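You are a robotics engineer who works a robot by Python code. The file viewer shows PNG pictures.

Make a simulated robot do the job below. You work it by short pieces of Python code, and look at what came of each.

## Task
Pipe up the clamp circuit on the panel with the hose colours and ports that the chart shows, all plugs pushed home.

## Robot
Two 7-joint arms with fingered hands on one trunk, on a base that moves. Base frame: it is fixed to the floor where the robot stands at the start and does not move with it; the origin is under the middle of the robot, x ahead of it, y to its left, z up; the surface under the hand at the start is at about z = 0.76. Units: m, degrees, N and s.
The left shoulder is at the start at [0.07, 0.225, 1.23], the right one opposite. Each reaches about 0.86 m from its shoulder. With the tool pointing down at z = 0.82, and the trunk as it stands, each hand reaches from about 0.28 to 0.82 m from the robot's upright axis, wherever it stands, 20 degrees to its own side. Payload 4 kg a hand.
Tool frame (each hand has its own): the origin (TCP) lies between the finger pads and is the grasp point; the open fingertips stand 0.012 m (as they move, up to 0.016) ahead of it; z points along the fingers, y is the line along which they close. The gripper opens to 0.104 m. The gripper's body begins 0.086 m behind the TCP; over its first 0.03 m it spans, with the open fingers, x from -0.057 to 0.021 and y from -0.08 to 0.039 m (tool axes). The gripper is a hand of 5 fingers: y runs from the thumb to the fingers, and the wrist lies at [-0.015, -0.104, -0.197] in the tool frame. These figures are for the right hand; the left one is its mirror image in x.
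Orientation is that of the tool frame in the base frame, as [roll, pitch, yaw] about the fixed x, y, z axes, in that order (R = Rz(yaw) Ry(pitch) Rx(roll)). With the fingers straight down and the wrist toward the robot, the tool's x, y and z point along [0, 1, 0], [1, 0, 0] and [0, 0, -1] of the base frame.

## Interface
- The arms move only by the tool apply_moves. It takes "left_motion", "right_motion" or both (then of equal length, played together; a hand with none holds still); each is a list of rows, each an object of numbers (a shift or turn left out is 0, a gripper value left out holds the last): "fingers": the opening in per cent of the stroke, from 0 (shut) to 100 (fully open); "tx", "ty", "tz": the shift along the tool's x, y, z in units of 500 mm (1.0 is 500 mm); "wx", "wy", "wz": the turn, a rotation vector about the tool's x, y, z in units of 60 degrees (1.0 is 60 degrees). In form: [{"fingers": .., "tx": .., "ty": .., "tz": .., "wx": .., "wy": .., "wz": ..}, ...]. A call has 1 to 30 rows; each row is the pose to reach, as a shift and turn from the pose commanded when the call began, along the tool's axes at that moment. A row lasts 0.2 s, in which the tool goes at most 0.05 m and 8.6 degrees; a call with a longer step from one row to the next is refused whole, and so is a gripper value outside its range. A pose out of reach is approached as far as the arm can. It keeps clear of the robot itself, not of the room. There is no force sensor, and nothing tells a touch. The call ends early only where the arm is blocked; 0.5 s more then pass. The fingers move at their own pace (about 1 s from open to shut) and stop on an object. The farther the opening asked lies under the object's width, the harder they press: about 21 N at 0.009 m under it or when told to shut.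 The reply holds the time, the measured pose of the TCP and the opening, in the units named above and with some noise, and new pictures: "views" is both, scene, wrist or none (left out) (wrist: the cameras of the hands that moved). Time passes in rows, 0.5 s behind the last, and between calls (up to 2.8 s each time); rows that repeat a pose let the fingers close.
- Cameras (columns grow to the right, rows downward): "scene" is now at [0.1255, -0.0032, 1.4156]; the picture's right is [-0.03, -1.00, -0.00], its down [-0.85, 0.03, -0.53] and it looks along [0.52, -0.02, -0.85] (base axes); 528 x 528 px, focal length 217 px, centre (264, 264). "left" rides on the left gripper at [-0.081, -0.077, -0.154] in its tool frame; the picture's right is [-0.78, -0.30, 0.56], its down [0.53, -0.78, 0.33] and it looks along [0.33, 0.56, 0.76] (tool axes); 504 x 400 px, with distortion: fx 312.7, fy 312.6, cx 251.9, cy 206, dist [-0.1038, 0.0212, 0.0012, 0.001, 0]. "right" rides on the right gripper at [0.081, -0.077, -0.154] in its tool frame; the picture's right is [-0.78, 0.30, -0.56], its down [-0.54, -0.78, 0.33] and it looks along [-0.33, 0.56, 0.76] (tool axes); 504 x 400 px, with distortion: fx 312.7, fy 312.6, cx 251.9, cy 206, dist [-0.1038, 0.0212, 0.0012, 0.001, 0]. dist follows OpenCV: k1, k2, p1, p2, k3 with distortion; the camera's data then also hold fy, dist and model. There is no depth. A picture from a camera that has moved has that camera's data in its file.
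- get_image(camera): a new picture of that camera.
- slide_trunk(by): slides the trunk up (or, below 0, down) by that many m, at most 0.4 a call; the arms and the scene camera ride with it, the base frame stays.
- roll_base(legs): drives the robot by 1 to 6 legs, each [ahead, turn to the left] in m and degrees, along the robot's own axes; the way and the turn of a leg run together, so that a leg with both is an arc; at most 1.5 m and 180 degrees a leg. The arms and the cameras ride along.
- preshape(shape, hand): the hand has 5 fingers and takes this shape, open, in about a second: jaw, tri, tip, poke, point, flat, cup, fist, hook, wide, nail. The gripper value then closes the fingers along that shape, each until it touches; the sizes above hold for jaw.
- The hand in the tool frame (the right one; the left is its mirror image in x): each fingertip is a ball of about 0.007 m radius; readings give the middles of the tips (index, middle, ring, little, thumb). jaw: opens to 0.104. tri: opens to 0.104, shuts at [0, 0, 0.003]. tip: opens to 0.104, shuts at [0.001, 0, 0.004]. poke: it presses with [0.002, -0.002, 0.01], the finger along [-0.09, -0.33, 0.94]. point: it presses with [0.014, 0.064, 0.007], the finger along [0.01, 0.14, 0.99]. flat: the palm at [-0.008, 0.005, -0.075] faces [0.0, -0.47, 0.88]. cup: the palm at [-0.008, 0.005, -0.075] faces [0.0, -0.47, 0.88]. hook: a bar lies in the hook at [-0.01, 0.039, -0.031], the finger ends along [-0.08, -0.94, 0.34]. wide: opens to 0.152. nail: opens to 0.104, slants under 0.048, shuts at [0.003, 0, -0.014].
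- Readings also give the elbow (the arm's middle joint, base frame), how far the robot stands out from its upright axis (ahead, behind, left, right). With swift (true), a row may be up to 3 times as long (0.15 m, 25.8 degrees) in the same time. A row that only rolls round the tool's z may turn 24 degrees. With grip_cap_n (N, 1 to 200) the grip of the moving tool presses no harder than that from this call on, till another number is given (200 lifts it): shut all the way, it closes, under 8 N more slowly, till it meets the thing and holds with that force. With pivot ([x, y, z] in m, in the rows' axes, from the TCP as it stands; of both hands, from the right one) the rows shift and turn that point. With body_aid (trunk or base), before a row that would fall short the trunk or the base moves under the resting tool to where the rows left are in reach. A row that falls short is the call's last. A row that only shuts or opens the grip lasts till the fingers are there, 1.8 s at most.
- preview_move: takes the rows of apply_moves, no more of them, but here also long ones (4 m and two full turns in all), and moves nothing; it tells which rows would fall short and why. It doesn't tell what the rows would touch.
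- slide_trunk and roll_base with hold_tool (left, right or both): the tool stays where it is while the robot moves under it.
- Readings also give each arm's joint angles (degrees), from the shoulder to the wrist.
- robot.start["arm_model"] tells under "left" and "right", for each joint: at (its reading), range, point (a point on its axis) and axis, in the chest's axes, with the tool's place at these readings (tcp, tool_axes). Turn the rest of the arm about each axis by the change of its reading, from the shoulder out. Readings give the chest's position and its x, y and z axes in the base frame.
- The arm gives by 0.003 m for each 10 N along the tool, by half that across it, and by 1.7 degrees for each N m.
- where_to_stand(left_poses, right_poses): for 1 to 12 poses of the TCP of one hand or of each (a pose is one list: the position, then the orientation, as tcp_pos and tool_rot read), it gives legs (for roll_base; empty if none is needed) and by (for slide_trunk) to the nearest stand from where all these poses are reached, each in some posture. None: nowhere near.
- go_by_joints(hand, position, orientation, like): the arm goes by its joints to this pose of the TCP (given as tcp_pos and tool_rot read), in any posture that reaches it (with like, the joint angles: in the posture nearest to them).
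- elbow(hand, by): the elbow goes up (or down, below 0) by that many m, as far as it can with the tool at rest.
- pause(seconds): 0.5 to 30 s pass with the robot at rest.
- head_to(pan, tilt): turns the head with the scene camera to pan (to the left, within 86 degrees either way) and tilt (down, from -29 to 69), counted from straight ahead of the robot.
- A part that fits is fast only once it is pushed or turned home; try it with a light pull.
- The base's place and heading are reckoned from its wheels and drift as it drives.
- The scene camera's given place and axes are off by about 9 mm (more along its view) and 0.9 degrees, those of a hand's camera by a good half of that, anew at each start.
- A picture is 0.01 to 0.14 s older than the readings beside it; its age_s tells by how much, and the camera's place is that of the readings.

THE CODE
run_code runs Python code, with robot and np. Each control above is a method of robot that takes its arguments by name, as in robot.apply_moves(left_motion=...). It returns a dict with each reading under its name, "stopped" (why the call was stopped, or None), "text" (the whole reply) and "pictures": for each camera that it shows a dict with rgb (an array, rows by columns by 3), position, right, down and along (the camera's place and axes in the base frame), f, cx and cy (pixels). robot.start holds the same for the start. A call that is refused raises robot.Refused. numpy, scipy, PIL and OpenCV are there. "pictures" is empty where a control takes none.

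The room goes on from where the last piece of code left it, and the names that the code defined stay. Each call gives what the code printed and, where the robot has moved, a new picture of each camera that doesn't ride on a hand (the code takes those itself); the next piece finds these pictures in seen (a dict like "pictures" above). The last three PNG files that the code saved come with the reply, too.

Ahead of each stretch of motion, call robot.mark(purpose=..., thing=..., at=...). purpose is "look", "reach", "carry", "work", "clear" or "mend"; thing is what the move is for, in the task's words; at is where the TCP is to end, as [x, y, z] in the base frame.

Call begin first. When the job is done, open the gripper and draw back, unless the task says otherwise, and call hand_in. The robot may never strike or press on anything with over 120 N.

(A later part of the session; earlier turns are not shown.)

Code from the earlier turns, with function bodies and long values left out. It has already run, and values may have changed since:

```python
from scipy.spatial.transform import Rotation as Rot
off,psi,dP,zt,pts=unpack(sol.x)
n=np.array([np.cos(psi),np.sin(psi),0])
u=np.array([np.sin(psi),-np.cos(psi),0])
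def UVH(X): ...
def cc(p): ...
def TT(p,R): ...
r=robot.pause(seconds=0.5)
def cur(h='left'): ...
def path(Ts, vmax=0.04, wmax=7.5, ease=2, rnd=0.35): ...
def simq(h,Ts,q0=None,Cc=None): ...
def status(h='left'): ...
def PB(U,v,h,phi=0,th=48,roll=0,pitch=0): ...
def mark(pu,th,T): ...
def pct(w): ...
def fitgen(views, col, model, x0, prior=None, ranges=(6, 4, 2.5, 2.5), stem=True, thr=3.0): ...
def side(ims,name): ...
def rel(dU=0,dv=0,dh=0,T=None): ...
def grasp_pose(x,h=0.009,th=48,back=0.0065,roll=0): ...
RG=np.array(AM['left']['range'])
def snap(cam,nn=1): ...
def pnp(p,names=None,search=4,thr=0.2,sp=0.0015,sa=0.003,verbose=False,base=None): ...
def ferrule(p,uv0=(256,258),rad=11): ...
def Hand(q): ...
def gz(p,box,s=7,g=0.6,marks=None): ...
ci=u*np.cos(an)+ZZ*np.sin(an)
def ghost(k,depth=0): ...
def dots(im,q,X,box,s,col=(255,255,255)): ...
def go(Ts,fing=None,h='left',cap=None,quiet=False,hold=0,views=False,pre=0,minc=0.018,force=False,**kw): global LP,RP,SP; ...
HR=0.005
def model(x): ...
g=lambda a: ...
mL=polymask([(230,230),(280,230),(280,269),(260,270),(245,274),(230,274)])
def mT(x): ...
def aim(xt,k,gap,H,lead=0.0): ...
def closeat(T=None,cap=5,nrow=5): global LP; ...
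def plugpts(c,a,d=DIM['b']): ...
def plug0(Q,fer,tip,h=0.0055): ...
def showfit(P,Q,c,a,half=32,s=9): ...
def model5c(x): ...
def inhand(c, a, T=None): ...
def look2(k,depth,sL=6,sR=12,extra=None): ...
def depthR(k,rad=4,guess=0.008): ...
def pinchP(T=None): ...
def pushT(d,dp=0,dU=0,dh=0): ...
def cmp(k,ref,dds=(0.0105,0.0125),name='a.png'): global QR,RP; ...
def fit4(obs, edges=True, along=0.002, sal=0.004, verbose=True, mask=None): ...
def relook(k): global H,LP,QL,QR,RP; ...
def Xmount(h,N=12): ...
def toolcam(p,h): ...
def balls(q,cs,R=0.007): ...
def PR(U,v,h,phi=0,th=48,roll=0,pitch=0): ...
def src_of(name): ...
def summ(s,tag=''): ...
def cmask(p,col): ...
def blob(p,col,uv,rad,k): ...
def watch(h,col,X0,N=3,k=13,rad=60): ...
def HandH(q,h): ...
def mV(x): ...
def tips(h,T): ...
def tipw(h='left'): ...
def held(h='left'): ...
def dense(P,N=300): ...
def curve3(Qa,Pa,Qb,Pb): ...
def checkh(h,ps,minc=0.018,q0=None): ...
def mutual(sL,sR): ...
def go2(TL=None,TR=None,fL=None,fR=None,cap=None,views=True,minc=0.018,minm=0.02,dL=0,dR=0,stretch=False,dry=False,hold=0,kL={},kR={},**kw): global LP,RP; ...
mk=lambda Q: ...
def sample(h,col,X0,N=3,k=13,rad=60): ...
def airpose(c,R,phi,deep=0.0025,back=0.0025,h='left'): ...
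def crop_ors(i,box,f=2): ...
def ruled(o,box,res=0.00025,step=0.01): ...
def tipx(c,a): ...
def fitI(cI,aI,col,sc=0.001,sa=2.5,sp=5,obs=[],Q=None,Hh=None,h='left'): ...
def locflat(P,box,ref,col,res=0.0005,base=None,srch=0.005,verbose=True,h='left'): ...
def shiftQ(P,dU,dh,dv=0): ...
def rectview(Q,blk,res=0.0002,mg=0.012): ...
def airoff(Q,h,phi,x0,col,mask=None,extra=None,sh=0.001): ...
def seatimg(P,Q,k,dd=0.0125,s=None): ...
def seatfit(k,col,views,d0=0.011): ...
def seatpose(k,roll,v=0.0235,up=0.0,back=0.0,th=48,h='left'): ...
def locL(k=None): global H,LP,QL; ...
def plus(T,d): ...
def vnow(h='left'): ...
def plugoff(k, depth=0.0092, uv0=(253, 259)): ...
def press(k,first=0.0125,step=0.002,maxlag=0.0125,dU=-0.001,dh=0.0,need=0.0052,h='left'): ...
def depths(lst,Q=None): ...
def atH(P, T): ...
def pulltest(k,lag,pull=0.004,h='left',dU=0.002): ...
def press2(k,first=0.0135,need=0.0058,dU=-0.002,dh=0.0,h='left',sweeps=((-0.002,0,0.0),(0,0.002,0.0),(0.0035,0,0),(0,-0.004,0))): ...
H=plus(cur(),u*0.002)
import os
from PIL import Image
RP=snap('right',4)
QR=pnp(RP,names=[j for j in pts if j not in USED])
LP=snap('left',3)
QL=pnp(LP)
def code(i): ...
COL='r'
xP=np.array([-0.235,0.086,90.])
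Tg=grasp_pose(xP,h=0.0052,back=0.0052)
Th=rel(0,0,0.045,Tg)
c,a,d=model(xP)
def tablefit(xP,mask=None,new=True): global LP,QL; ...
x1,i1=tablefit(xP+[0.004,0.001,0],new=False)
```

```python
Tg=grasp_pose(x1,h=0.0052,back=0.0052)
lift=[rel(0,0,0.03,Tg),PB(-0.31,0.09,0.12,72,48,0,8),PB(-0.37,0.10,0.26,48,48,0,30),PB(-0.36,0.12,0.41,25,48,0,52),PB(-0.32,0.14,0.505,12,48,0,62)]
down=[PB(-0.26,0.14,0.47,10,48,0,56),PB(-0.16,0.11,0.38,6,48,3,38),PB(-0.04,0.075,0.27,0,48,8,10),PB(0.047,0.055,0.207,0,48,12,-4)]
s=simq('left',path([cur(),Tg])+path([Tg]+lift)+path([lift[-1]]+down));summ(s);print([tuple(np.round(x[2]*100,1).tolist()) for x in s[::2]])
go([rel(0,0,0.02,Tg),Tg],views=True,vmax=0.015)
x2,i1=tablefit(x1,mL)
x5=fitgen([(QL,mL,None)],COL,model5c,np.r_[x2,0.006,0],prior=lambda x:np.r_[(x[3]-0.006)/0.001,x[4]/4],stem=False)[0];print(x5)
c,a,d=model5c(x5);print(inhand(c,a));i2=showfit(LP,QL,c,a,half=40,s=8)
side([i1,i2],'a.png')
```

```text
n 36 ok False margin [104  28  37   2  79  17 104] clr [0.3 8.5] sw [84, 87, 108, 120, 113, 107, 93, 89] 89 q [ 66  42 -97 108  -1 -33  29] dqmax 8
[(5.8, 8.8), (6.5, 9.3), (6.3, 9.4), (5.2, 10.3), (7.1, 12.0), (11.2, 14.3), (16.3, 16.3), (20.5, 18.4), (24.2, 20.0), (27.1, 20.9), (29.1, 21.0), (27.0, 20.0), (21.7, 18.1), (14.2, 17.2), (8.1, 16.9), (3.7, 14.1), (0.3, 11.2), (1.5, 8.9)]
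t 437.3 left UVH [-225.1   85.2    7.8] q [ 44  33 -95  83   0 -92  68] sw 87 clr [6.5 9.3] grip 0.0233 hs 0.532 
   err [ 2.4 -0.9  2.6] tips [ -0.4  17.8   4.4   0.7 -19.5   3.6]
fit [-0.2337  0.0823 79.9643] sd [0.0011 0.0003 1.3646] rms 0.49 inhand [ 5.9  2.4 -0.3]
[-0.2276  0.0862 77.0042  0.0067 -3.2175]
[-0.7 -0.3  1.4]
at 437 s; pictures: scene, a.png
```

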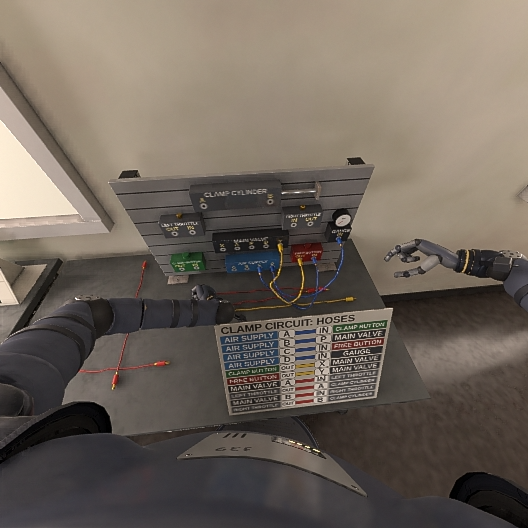

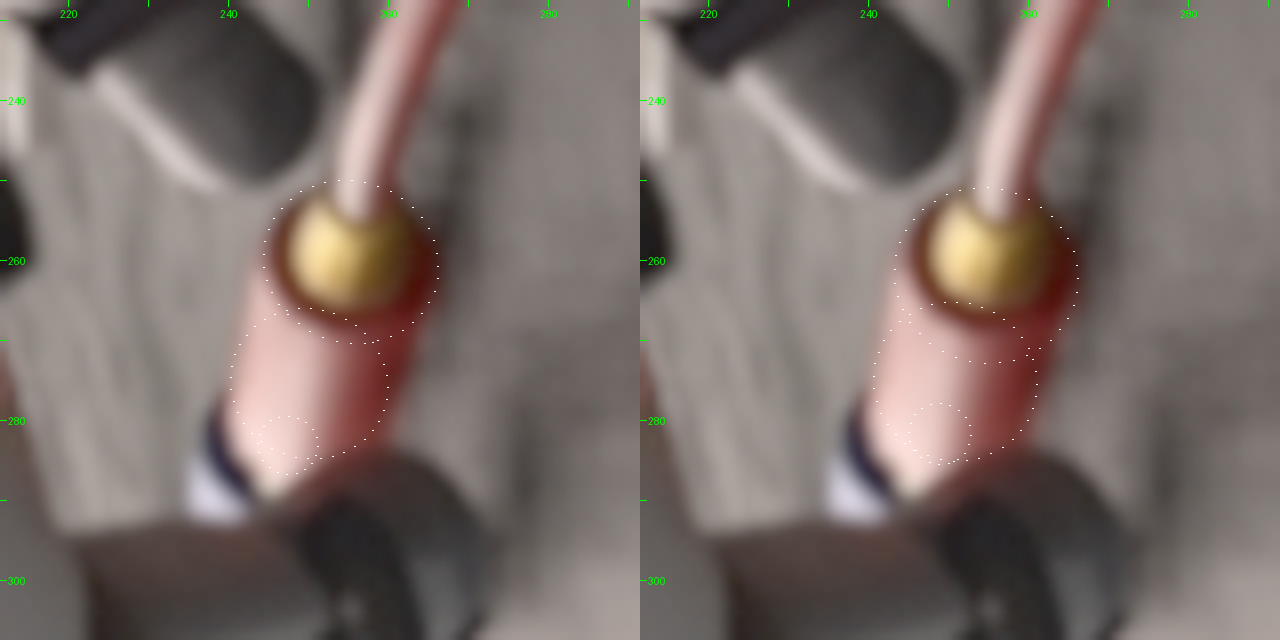

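```python
def trace(ps,h='left',q0=None,step=1):
    s=simq(h,ps,q0)
    for i in range(0,len(s),step): print(i,np.round(UVH(ps[i][:3,3])*1000).astype(int),s[i][1],np.round(s[i][0]).astype(int),np.round(s[i][2]*100,1),int(s[i][3]))
    return s
lift=[rel(0,0,0.03),PB(-0.31,0.085,0.12,70,48,0,8),PB(-0.35,0.08,0.26,35,48,0,28),PB(-0.34,0.09,0.41,5,48,0,52),PB(-0.31,0.11,0.505,-5,48,0,62)]
down=[PB(-0.25,0.115,0.47,-3,48,0,56),PB(-0.16,0.09,0.38,0,48,3,36),PB(-0.04,0.058,0.27,0,48,10,5),PB(0.047,0.054,0.207,0,48,15,-4)]
s=trace(path([cur()]+lift+down,vmax=0.035,wmax=8));print(RG)
```

```text
0 [-226   85   19] True [ 44  35 -95  86   1 -93  67] [6.2 9.3] 86
1 [-234   85   41] True [ 46  38 -95  91   1 -94  66] [5.7 9.5] 87
2 [-256   85   67] True [ 48  43 -97  98  -1 -95  63] [ 5.3 10. ] 91
3 [-280   85   91] True [ 50  49 -99 104  -4 -94  60] [ 5.5 10.6] 95
4 [-303   85  117] True [  52   56 -101  110   -8  -92   57] [ 6.9 11.3] 99
5 [-317   84  147] True [  54   61 -104  115  -14  -89   53] [ 8.8 12.2] 104
6 [-325   83  174] True [  55   67 -106  120  -20  -85   49] [10.7 13.1] 107
7 [-333   82  202] True [  57   73 -108  124  -27  -80   46] [12.9 13.9] 111
8 [-341   81  229] True [  59   80 -109  127  -34  -73   44] [15.6 14.6] 115
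9 [-347   81  257] True [  60   86 -110  129  -42  -65   43] [18.5 15.2] 117
10 [-348   82  287] True [  61   92 -109  130  -51  -58   45] [20.9 15.8] 119
11 [-346   84  318] True [  62   97 -109  130  -62  -52   50] [22.3 16.4] 119
12 [-344   86  349] True [  63  102 -107  130  -74  -47   57] [23.4 16.8] 119
13 [-342   88  380] True [  64  106 -105  129  -87  -43   67] [24.7 17. ] 118
14 [-337   92  414] True [  65  109 -102  128 -100  -42   78] [26.1 17.1] 116
15 [-328   98  446] True [  65  112  -98  129 -107  -41   85] [27.3 17.4] 114
16 [-317  105  478] True [  65  113  -95  130 -112  -41   90] [28.4 17.7] 112
17 [-290  111  490] True [  67  113  -93  134 -110  -39   87] [27.4 18.2] 110
18 [-260  113  474] True [ 69 109 -96 138 -99 -34  75] [24.6 18.5] 108
19 [-233  110  452] True [ 70 104 -98 140 -85 -32  62] [21.8 18.3] 107
20 [-209  104  429] True [ 69  99 -99 141 -71 -32  51] [19.  17.8] 105
21 [-185   97  405] True [ 68  92 -98 141 -58 -33  41] [16.3 17. ] 104
22 [-161   90  381] True [ 68  86 -98 139 -46 -34  33] [13.7 16.2] 102
23 [-136   84  358] True [ 69  80 -98 137 -36 -35  29] [11.1 15.2] 99
24 [-112   77  336] True [ 70  75 -98 135 -27 -35  27] [ 8.8 14. ] 98
25 [-87  70 313] True [ 71  69 -99 131 -19 -35  27] [ 6.6 12.7] 96
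26 [-62  64 290] True [  72   63 -100  127  -12  -34   27] [ 4.6 11.4] 96
27 [-36  59 268] True [  72   58 -100  122   -8  -33   29] [ 2.9 10.2] 95
28 [ -9  57 247] True [  70   53 -100  117   -7  -32   31] [1.7 9.5] 94
29 [ 19  55 227] True [ 68  48 -99 113  -7 -32  34] [1.6 8.9] 92
30 [ 38  54 214] True [ 66  44 -98 109  -7 -31  35] [1.8 8.6] 91
31 [ 47  54 207] True [ 66  43 -98 108  -7 -31  36] [1.9 8.4] 90
[[ -66.  170.]
 [ -23.  147.]
 [-147.  147.]
 [   2.  144.]
 [-164.  164.]
 [-115.  115.]
 [-172.  172.]]
at 437 s; pictures: none, as the robot has not moved
```

```python
lift=[rel(0,0,0.03),PB(-0.31,0.085,0.12,70,48,0,8),PB(-0.35,0.08,0.26,35,48,0,28),PB(-0.34,0.09,0.41,3,48,0,52),PB(-0.305,0.105,0.505,-8,48,0,62)]
down=[PB(-0.25,0.105,0.47,-9,48,0,56),PB(-0.16,0.08,0.38,-6,48,3,36),PB(-0.04,0.055,0.27,0,48,10,5),PB(0.047,0.053,0.207,0,48,14,-4)]
summ(simq('left',path([cur()]+lift+down,vmax=0.035,wmax=8)))
bF=(215,220,300,305)
closeat(rel(0,0,0.0012),cap=5,nrow=4);t_grip=r['time'];print(tipw());i0=gz(LP,bF,s=5)
if held():
    mark('carry','red hose plug to MAIN VALVE B',down[-1])
    go(lift,views=True,vmax=0.035,wmax=8);print(tipw())
i1=gz(LP,bF,s=5);os.remove('t.png');side([i0,i1,Image.fromarray(g(LP['rgb']))],'a.png')
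```

```text
n 32 ok True margin [97 35 37  8 46 20 76] clr [1.8 8.3] sw [86, 99, 115, 120, 112, 105, 98, 95] 91 q [ 67  42 -99 108  -6 -31  36] dqmax 16
t 438.6 left UVH [-224.8   83.8    9.3] q [ 44  34 -95  83   0 -92  68] sw 87 clr [6.6 9.1] grip 0.0075 hs 0.533 
tips [ -0.6  11.4   5.6   0.8 -11.1   3. ]
22.5
t 443.1 left UVH [-305.5  104.9  501.3] q [  63  113  -90  128 -120  -44   99] sw 111 clr [29.5 17.3] grip 0.0055 hs 0.534 
   err [-0.5 -0.1 -3.7] tips [ -0.6  11.4   5.6  -1.3 -11.3   2.9]
22.7
at 444 s; pictures: scene, a.png
```

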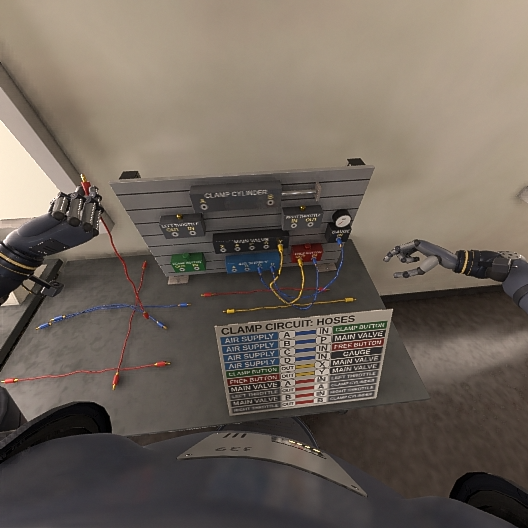

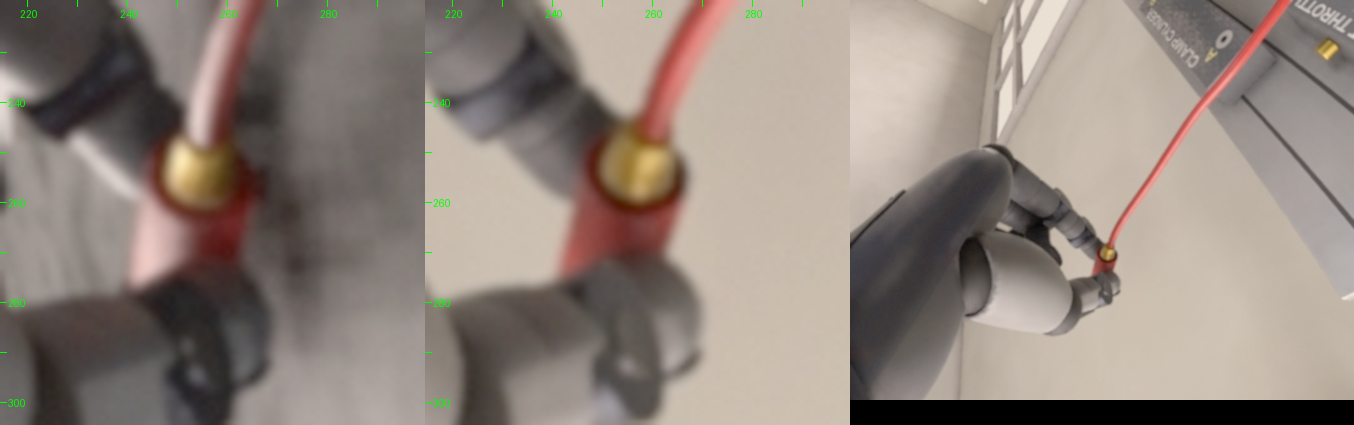

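```python
go(down,views=True,vmax=0.035,wmax=8,minc=0.012)
relook('MB');print(r['time']-t_grip)
side(look2('MB',-0.02),'a.png')
side([Image.fromarray(g(LP['rgb'])).resize((756,600)),Image.fromarray(g(RP['rgb'])).resize((756,600))],'b.png')
```

```text
t 450.3 left UVH [ 47.   51.3 209.2] q [ 67  42 -98 108  -5 -31  35] sw 91 clr [2.3 8. ] grip 0.0046 hs 0.534 
   err [ 0.  -1.7  2.2] tips [ -0.6  11.4   5.6  -1.3 -11.3   2.9]
hand [ 47.7  49.9 208.8] pinch [ 48.6  47.7 205.2] ['MP'] tipw 22.7
11.699999999999989
at 450 s; pictures: scene, a.png, b.png
```

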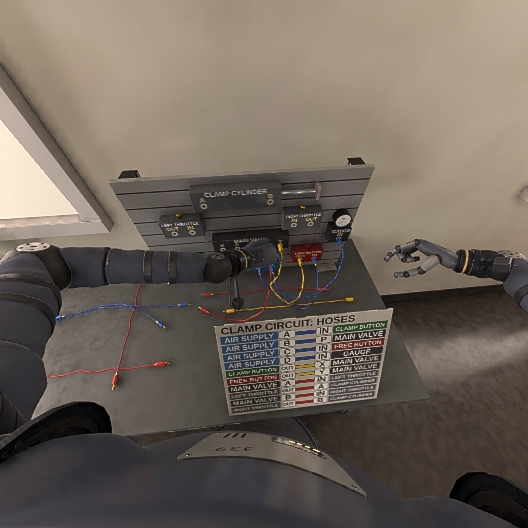

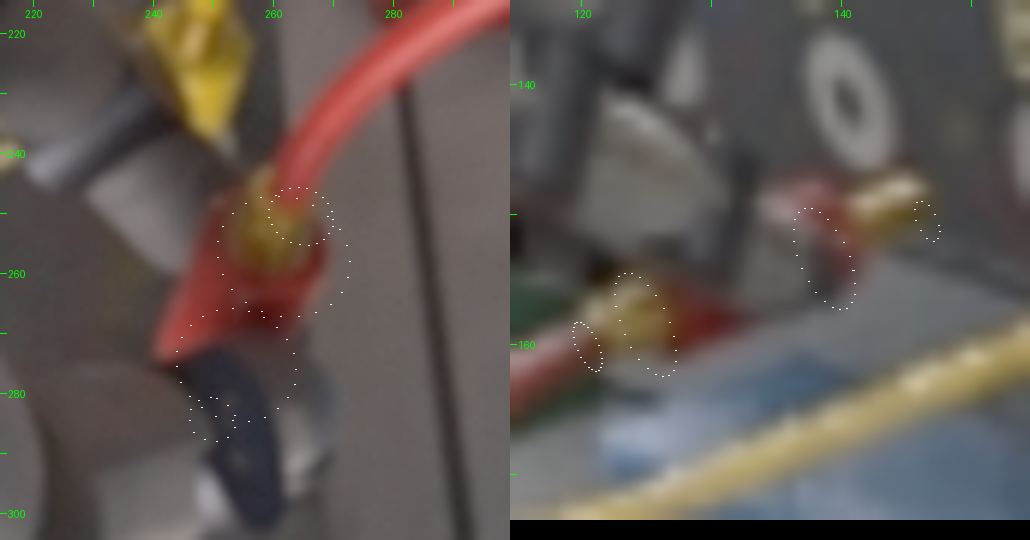

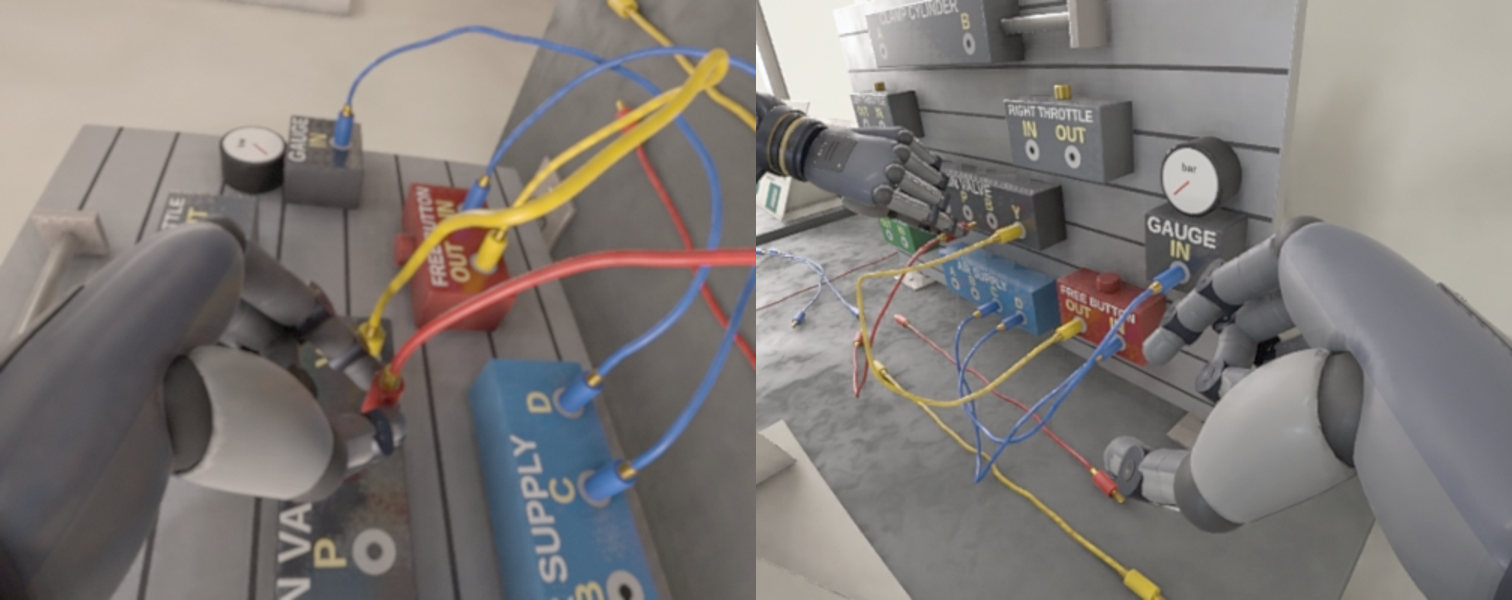

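```python
fL=ferrule(LP,(259.5,253),7)[0];fR=ferrule(RP,(124.3,157.5),3.5)[0];sR=ferrule(RP,(143.5,149.3),3.5)[0];print(fL,fR,sR)
xm,xe=fit4([(QL,0.0435,fL,0.8),(QR,0.0435,fR,0.5),(QR,0.0068,sR,0.4)],along=0.003)
c,a,d=mT(xm);print(inhand(c,a,H),np.round(UVH(pts['MB'])*1000,1));i0=look2('MB',-0.022,extra=plugpts(c,a))
c,a,d=mT(xe);i1=look2('MB',-0.022,extra=plugpts(c,a))
side(i0,'a.png');side(i1,'b.png')
```

```text
[259.3506 253.3506] [124.2183 157.9292] [142.1187 150.1121]
points [ 45.4  18.5 204.3] [5.1 0.9] [-0.1 -0.5 -1.4  0.3  1.5 -0.6 -1.1 -0.6 -0.2 -1.4  0.5]
edges  [ 46.9  18.7 204.3] [3.6 1.6] [ 1.  -1.4 -1.2  1.   2.5 -0.1 -0.3 -0.8 -0.3 -0.8  0.5]
[ 2.2 -0.5 -1.3] [ 48.1   0.  201.7]
at 450 s; pictures: a.png, b.png
```

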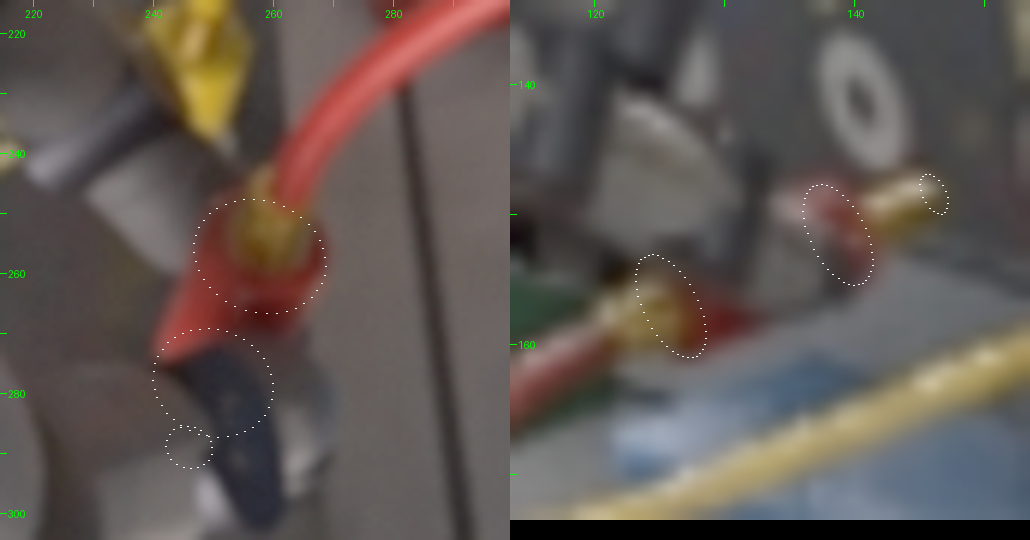

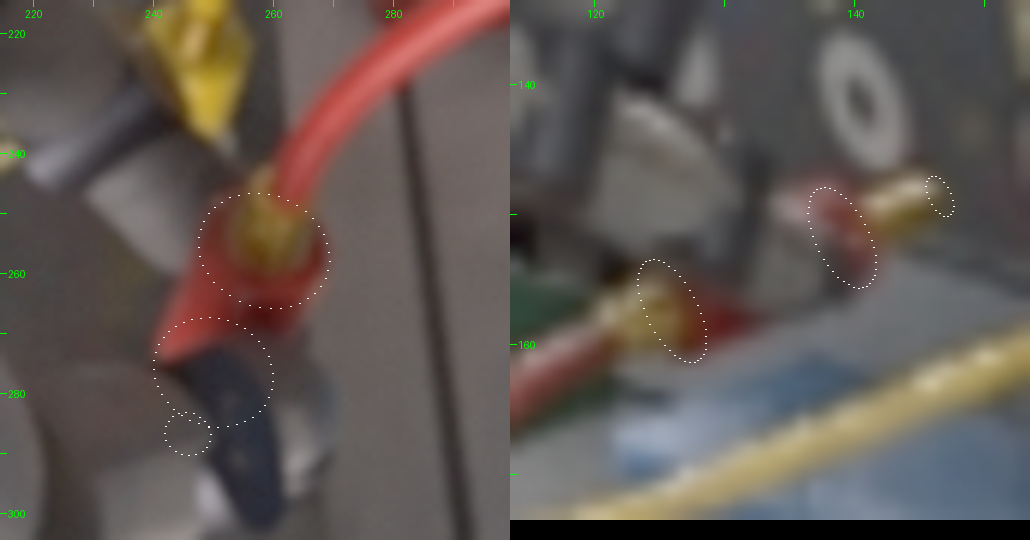

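```python
xt=(xm+xe)/2
T=aim(xt,'MB',0.0035,H)
go([T],views=True,vmax=0.008,wmax=4,minc=0.012)
relook('MB');side(look2('MB',-0.0035),'a.png');print(r['time']-t_grip)
```

```text
t 451.6 left UVH [ 45.3  35.9 205.9] q [  71   42 -101  103   -1  -22   33] sw 95 clr [4.7 5.8] grip 0.0046 hs 0.534 
   err [-1.3 -0.2 -1.4] tips [ -0.6  11.4   5.6  -1.3 -11.3   2.9]
hand [ 46.6  35.3 207.6] pinch [ 47.7  33.2 204. ] ['MP'] tipw 22.7
13.0
at 452 s; pictures: scene, a.png
```

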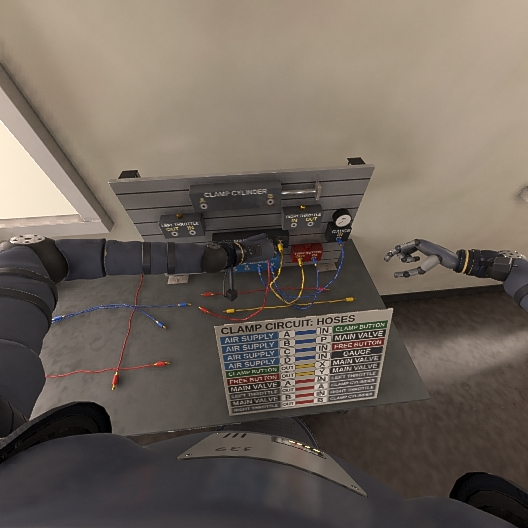

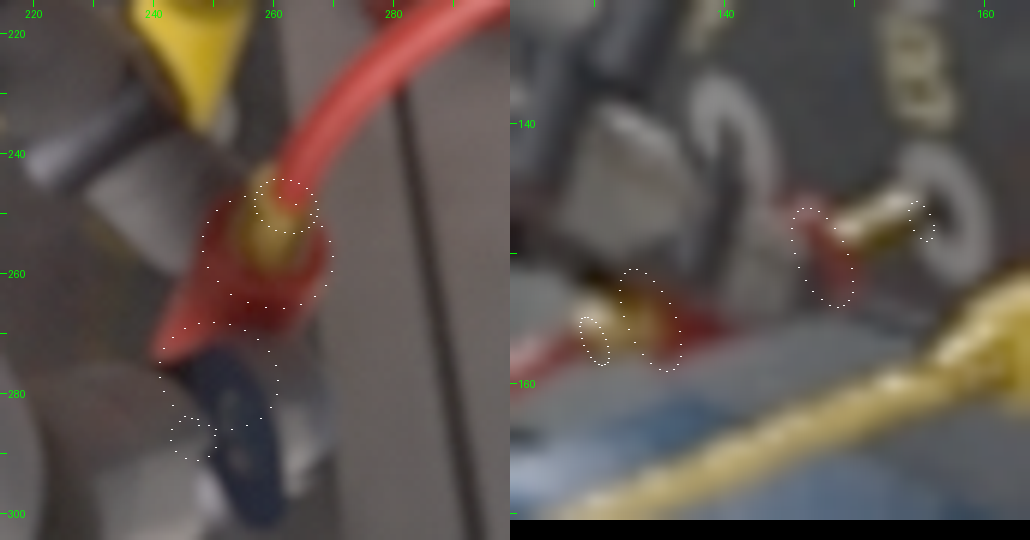

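```python
mark('work','push red plug into MAIN VALVE B',rel(0,-0.017,0))
go([rel(0.0003,-0.0105,-0.0007)],views=True,vmax=0.004)
relook('MB');side(look2('MB',0.005),'a.png');print(r['time']-t_grip,depthR('MB',guess=0.005,rad=3.5))
```

```text
t 452.8 left UVH [ 46.5  27.1 206.3] q [  71   42 -101  101   -1  -20   33] sw 95 clr [5.6 4.8] grip 0.0047 hs 0.533 
   err [0.9 1.7 1.1] tips [ -0.6  11.4   5.6  -1.3 -11.3   2.9]
hand [ 47.3  27.2 207. ] pinch [ 48.3  25.1 203.3] ['MP'] tipw 22.7
14.199999999999989 (array([138.8, 154.6]), (np.float64(7.7), np.float64(0.77)))
at 453 s; pictures: scene, a.png
```

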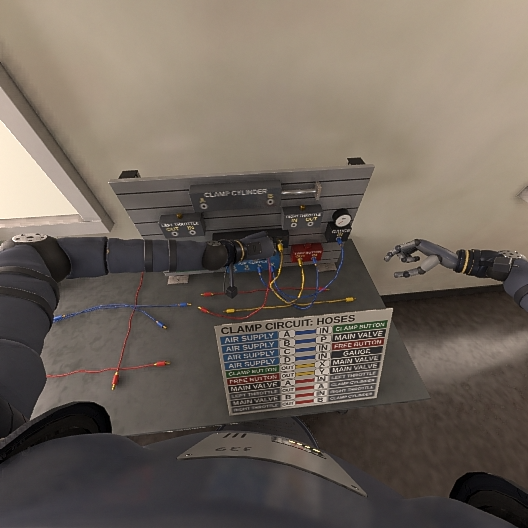

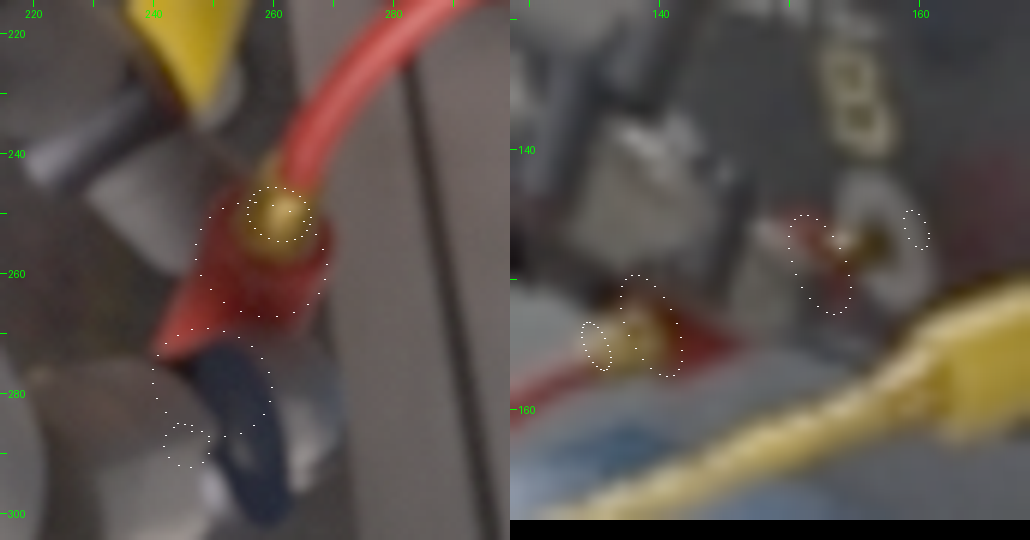

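```python
res=press2('MB',first=0.0175,need=0.0092,dU=-0.0025,dh=-0.0006)
status();relook('MB');side(look2('MB',0.0128),'a.png');print(r['time']-t_grip,depthR('MB',guess=0.012,rad=3.5),np.round(np.array(r['left_fingertips'])[[0,4]].ravel()*1000,1))
```

```text
adv,tipw [(7.9, 19.0), (9.4, 18.4)] lag 9.0 off [-4.5 -0.6]
t 455.1 left UVH [ 45.   17.7 208.5] q [  72   42 -102   98    1  -17   33] sw 97 clr [6.6 3.9] grip 0.0037 hs 0.533 
hand [ 45.9  16.5 209.5] pinch [ 48.1  16.3 206. ] ['RO', 'MP'] tipw 18.4
16.5 (array([144.2, 153.5]), (np.float64(15.2), np.float64(0.68))) [-1.2 10.5  3.7 -3.5 -7.9  2.7]
at 455 s; pictures: scene, a.png
```

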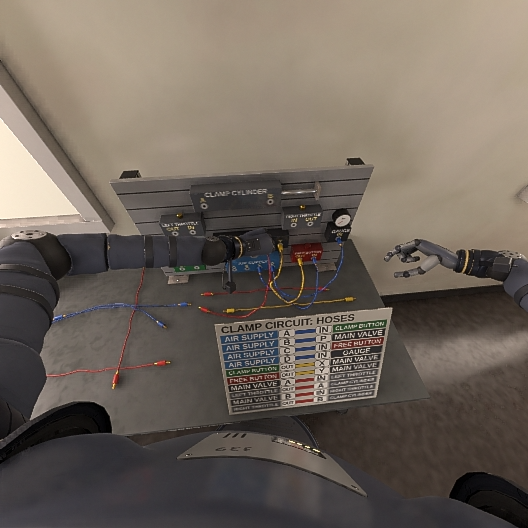

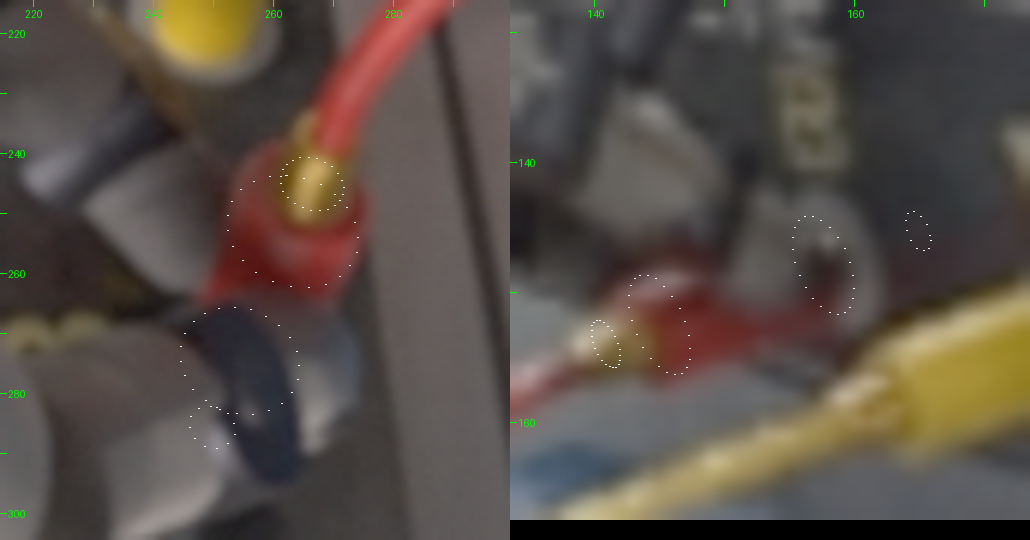

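```python
pulltest('MB',res[0],dU=0.0035)
status();relook('MB');side(look2('MB',0.0128),'a.png');print(depthR('MB',guess=0.012,rad=3.5))
```

```text
came back 0.0 of 14.5 tips [-1.   8.1  3.7  3.5 -3.5  1. ]
t 456.5 left UVH [ 45.   17.7 211. ] q [  71   42 -101  100    0  -19   33] sw 95 clr [6.3 4.1] grip 0.0021 hs 0.533 
hand [ 46.6  17.5 211.1] pinch [ 49.1  15.1 210.9] ['RO', 'MP'] tipw 11.6
(array([142.8, 153.7]), (np.float64(15.0), np.float64(1.43)))
at 457 s; pictures: scene, a.png
```

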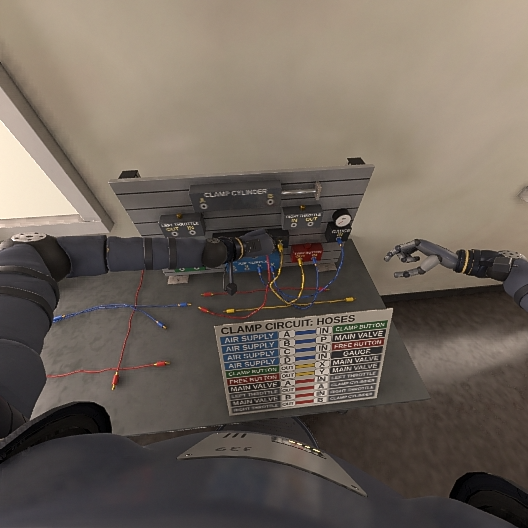

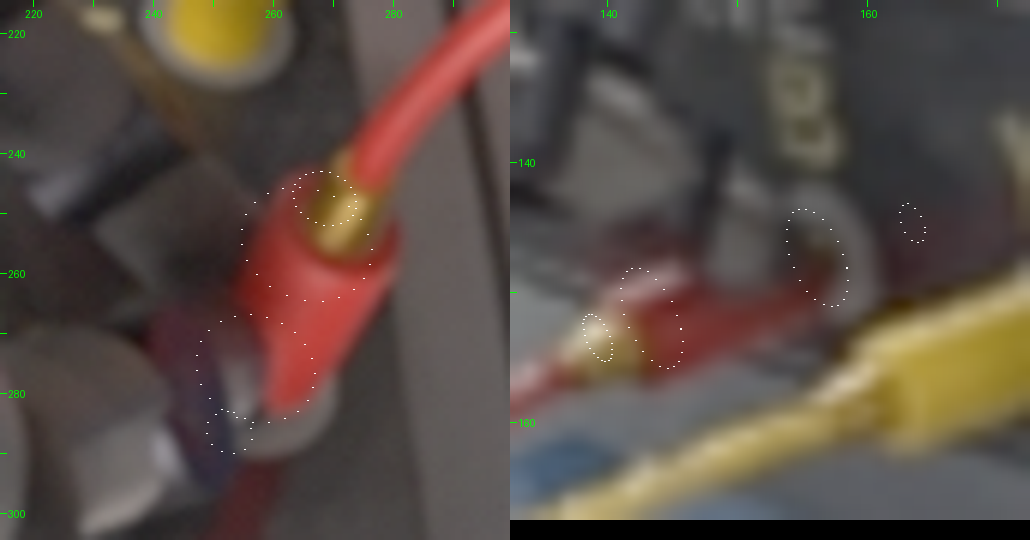

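```python
RP=snap('right',10);QR=pnp(RP,names=['MX','MA','RI','RO','CB','SA','SB','KI','KO','CA'],verbose=True)
b=(130,135,190,170)
X=np.vstack([ghost('MB',0.0128),ghost('MY',0.0128),pts['MB']+0.0085*ci,pts['MY']+0.0085*ci])
im=dots(gz(RP,b,s=24,g=0.5),QR,X,b,24);im.save('a.png');gz(RP,b,s=24,g=0.5).save('b.png');os.remove('t.png')
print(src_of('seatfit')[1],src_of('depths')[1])
```

```text
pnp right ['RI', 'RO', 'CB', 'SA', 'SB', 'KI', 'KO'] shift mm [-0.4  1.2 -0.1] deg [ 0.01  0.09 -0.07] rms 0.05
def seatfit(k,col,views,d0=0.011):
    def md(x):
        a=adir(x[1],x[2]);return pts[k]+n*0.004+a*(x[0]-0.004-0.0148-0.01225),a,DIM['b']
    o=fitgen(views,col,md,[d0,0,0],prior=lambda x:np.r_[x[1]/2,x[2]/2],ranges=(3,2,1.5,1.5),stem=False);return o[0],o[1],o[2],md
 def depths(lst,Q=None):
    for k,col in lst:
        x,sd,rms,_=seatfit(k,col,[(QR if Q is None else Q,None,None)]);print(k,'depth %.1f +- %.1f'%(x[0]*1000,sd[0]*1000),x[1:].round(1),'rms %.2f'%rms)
at 457 s; pictures: a.png, b.png
```

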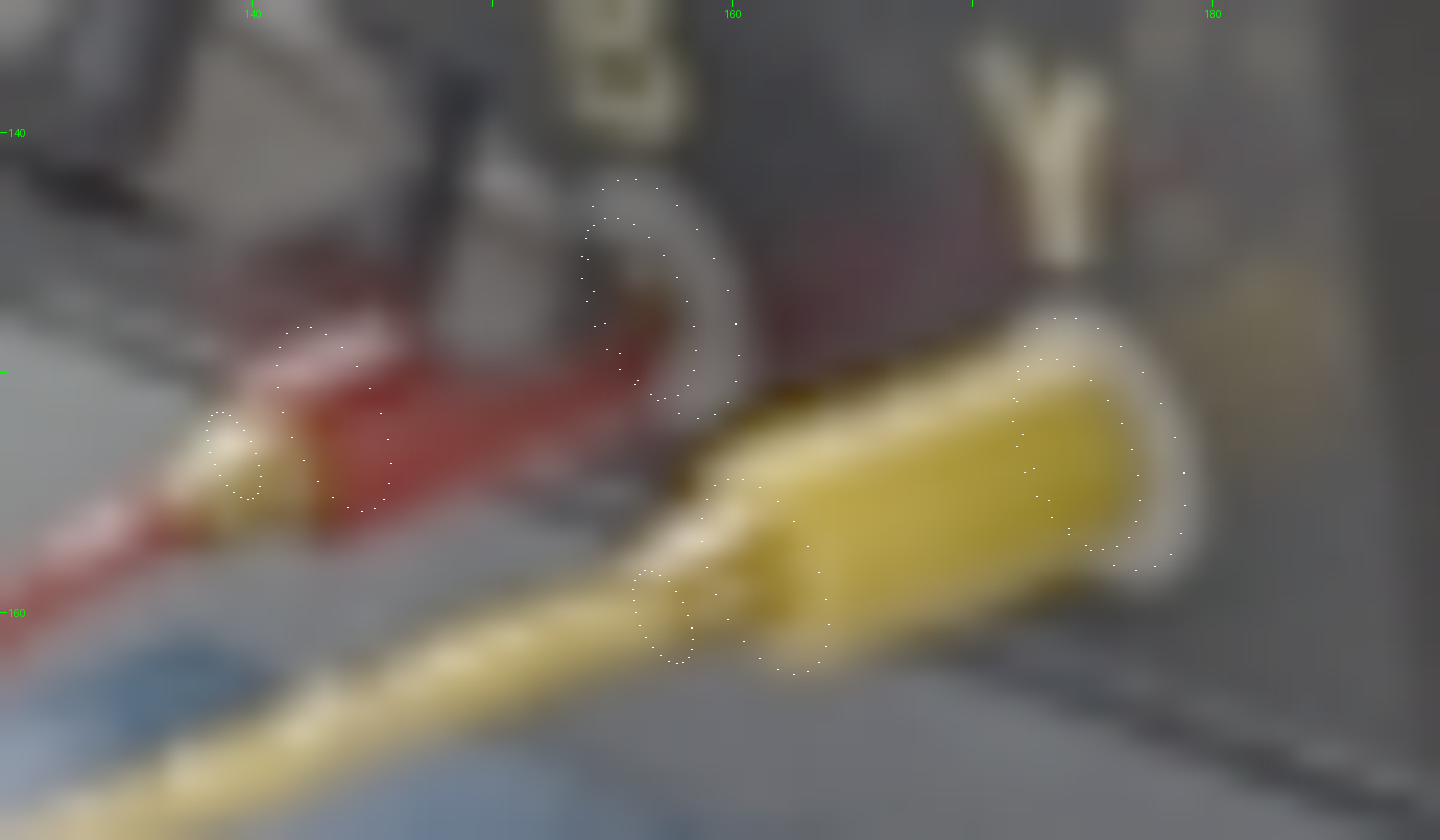

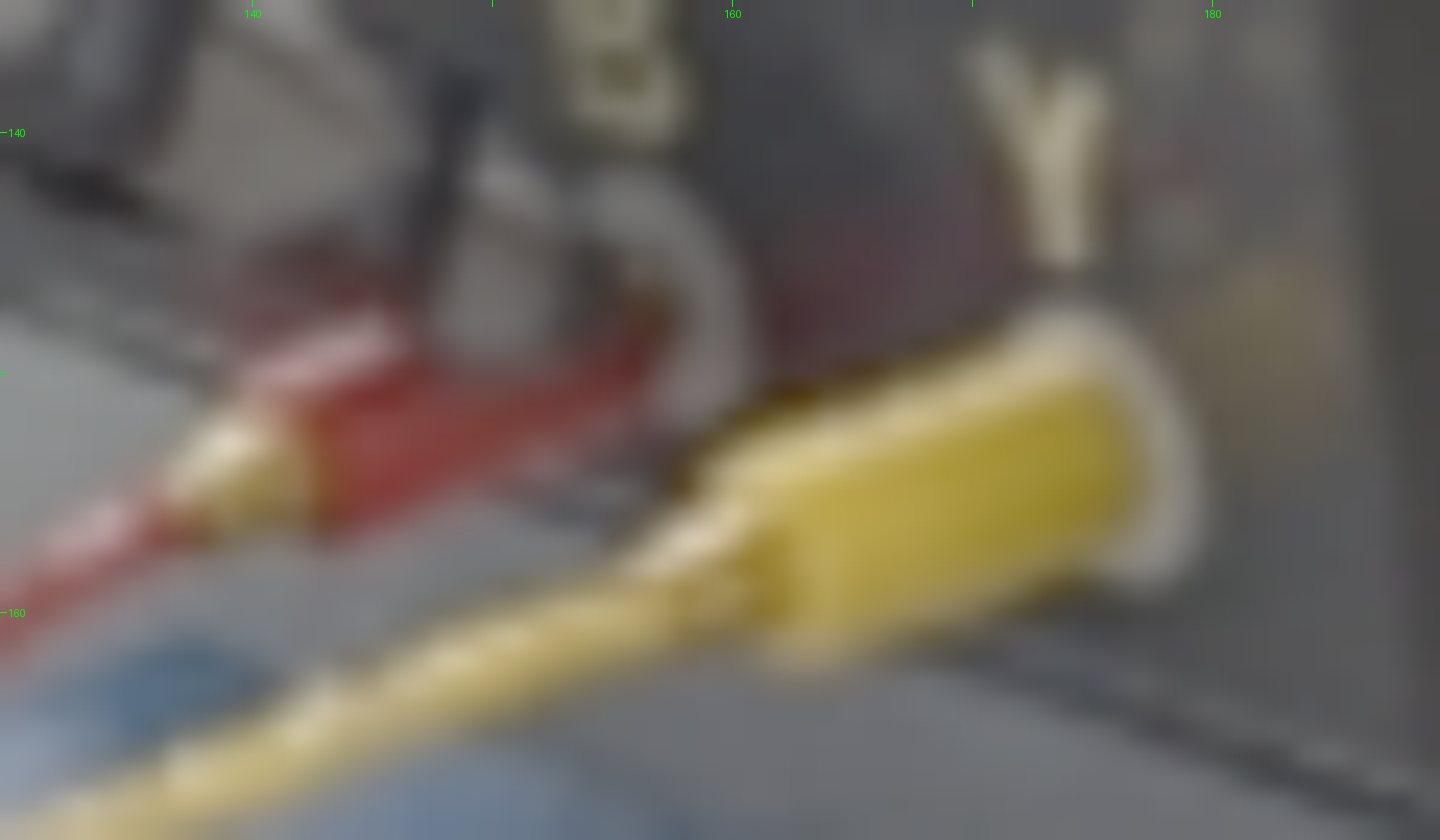

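```python
LP=snap('left',3);QL=pnp(LP,names=['MP','RO','SB','MA'],verbose=True);H=Hand(QL);dc=cur()[:3,3]-H[:3,3];print(np.round([dc@u,-dc@n,dc[2]],4))
Tg=plus(seatpose('MB',14),dc)
mark('mend','red plug in MAIN VALVE B, grip it on its axis',Tg)
go([Tg],vmax=0.004,fing=pct(0.02),pre=2,views=True)
dc=locL('MB');print(ferrule(LP,(255,259),6))
side(look2('MB',0.0095),'a.png')
```

```text
pnp left ['MP', 'RO'] shift mm [-1.3 -0.9 -0.9] deg [ 0.07 -0.09 -0.  ] rms 0.01
[-0.0015  0.0002 -0.0001]
t 459.2 left UVH [ 46.1  29.6 198.9] q [ 63  41 -95 103 -10 -28  34] sw 89 clr [4.7 6.4] grip 0.0221 hs 0.533 
   err [-0.1  3.7 -5.5] tips [ -0.4  16.9   4.5  -0.6 -18.5   3.3]
pinch [ 47.6  26.3 196.2] port [ 48.1   0.  201.7] ['MP'] tipw 35.4
(array([249.3033, 259.7667]), np.float64(106.12506640977858))
at 459 s; pictures: scene, a.png
```

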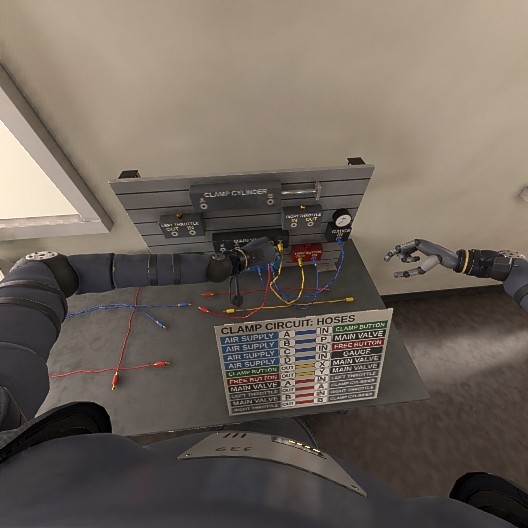

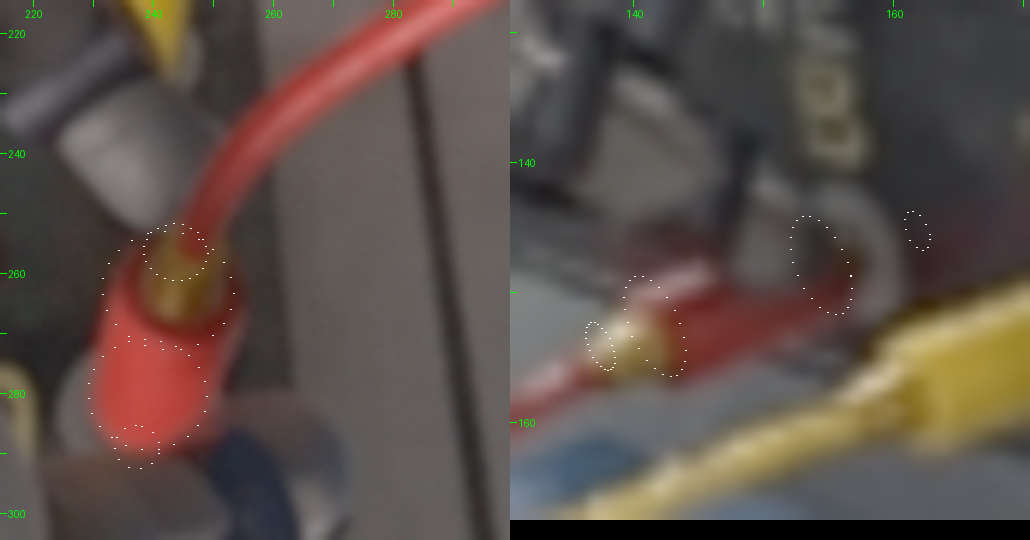

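```python
CMD={h:cur(h).copy() for h in ('left','right')}
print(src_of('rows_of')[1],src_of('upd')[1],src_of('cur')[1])
def arm(**kw):
    o=robot.apply_moves(**kw)
    for h in ('left','right'):
        if kw.get(h+'_motion'):
            w=kw[h+'_motion'][-1];CMD[h]=CMD[h]@TT(0.5*np.array([w.get(k,0) for k in ('tx','ty','tz')]),Rot.from_rotvec(np.radians(60)*np.array([w.get(k,0) for k in ('wx','wy','wz')])).as_matrix())
    return o
for nm in ('go','go2','closeat'):
    exec(src_of(nm)[1].replace('robot.apply_moves','arm'))
def lagv(h='left'):
    e=CMD[h][:3,3]-cur(h)[:3,3];return np.array([e@u,-e@n,e[2]])
def free(T,h='left'):
    # aim that takes the stored lag out
    return plus(T,cur(h)[:3,3]-CMD[h][:3,3])
go([rel(0.0003,-0.003,0.0048)],vmax=0.003,views=True)
dc=locL('MB');print(ferrule(LP,(255,259),6),np.round(lagv()*1000,1))
side(look2('MB',0.0095),'a.png')
```

```text
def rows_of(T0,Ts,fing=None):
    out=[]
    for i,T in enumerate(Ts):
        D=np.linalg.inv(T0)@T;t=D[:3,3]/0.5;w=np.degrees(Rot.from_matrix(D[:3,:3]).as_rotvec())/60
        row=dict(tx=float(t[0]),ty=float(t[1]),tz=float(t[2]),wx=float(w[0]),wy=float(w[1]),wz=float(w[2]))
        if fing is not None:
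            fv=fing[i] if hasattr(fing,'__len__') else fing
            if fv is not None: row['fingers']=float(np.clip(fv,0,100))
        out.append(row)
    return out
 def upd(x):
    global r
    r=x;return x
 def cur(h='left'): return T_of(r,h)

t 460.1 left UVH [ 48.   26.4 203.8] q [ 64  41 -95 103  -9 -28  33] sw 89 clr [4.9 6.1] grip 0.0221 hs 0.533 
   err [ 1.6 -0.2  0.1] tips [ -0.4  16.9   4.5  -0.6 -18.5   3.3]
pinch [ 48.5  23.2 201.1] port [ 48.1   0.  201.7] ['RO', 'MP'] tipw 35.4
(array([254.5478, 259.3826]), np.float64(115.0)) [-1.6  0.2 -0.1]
at 460 s; pictures: scene, a.png
```

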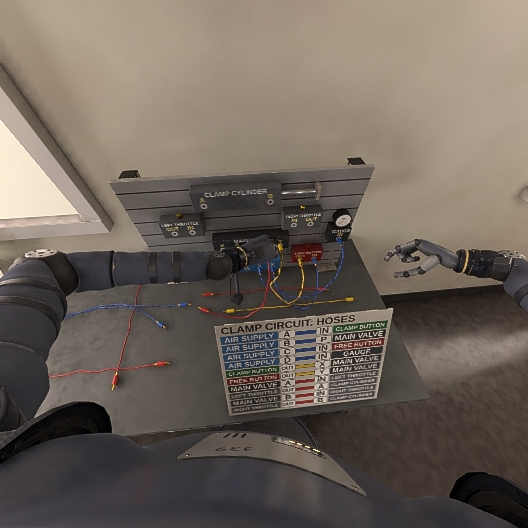

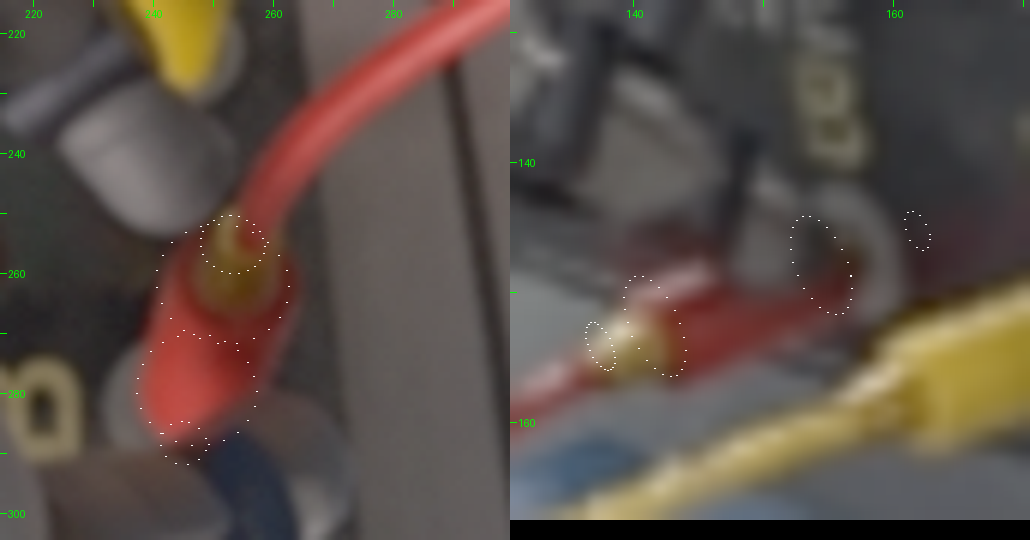

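```python
closeat(rel(0,0,0),cap=5,nrow=3)
if held():
    mark('work','press the red plug home in MAIN VALVE B',rel(0,-0.007,0))
    res=press2('MB',first=0.015,dU=-0.003,dh=-0.0012,need=0.0062)
    status();print(np.round(lagv()*1000,1),np.round(np.array(r['left_fingertips'])[[0,4]].ravel()*1000,1))
relook('MB');side(look2('MB',0.0128),'a.png')
```

```text
t 461.8 left UVH [ 47.8  26.4 203.4] q [ 64  41 -95 103  -9 -28  33] sw 89 clr [4.9 6. ] grip 0.0105 hs 0.533 
tips [ -1.   11.3   4.7  -0.1 -12.2   2.8]
adv,tipw [(7.2, 22.2)] lag 7.8 off [-3.  -1.2]
t 463.5 left UVH [ 46.   19.2 204.1] q [ 64  41 -95 101  -8 -26  33] sw 90 clr [5.5 5.4] grip 0.0093 hs 0.533 
[-2.6 -7.7 -1.6] [ -2.   11.1   4.2  -1.8 -11.1   2.2]
hand [ 47.5  19.3 203.9] pinch [ 48.4  18.2 200.5] ['RO', 'MP'] tipw 22.2
at 464 s; pictures: scene, a.png
```

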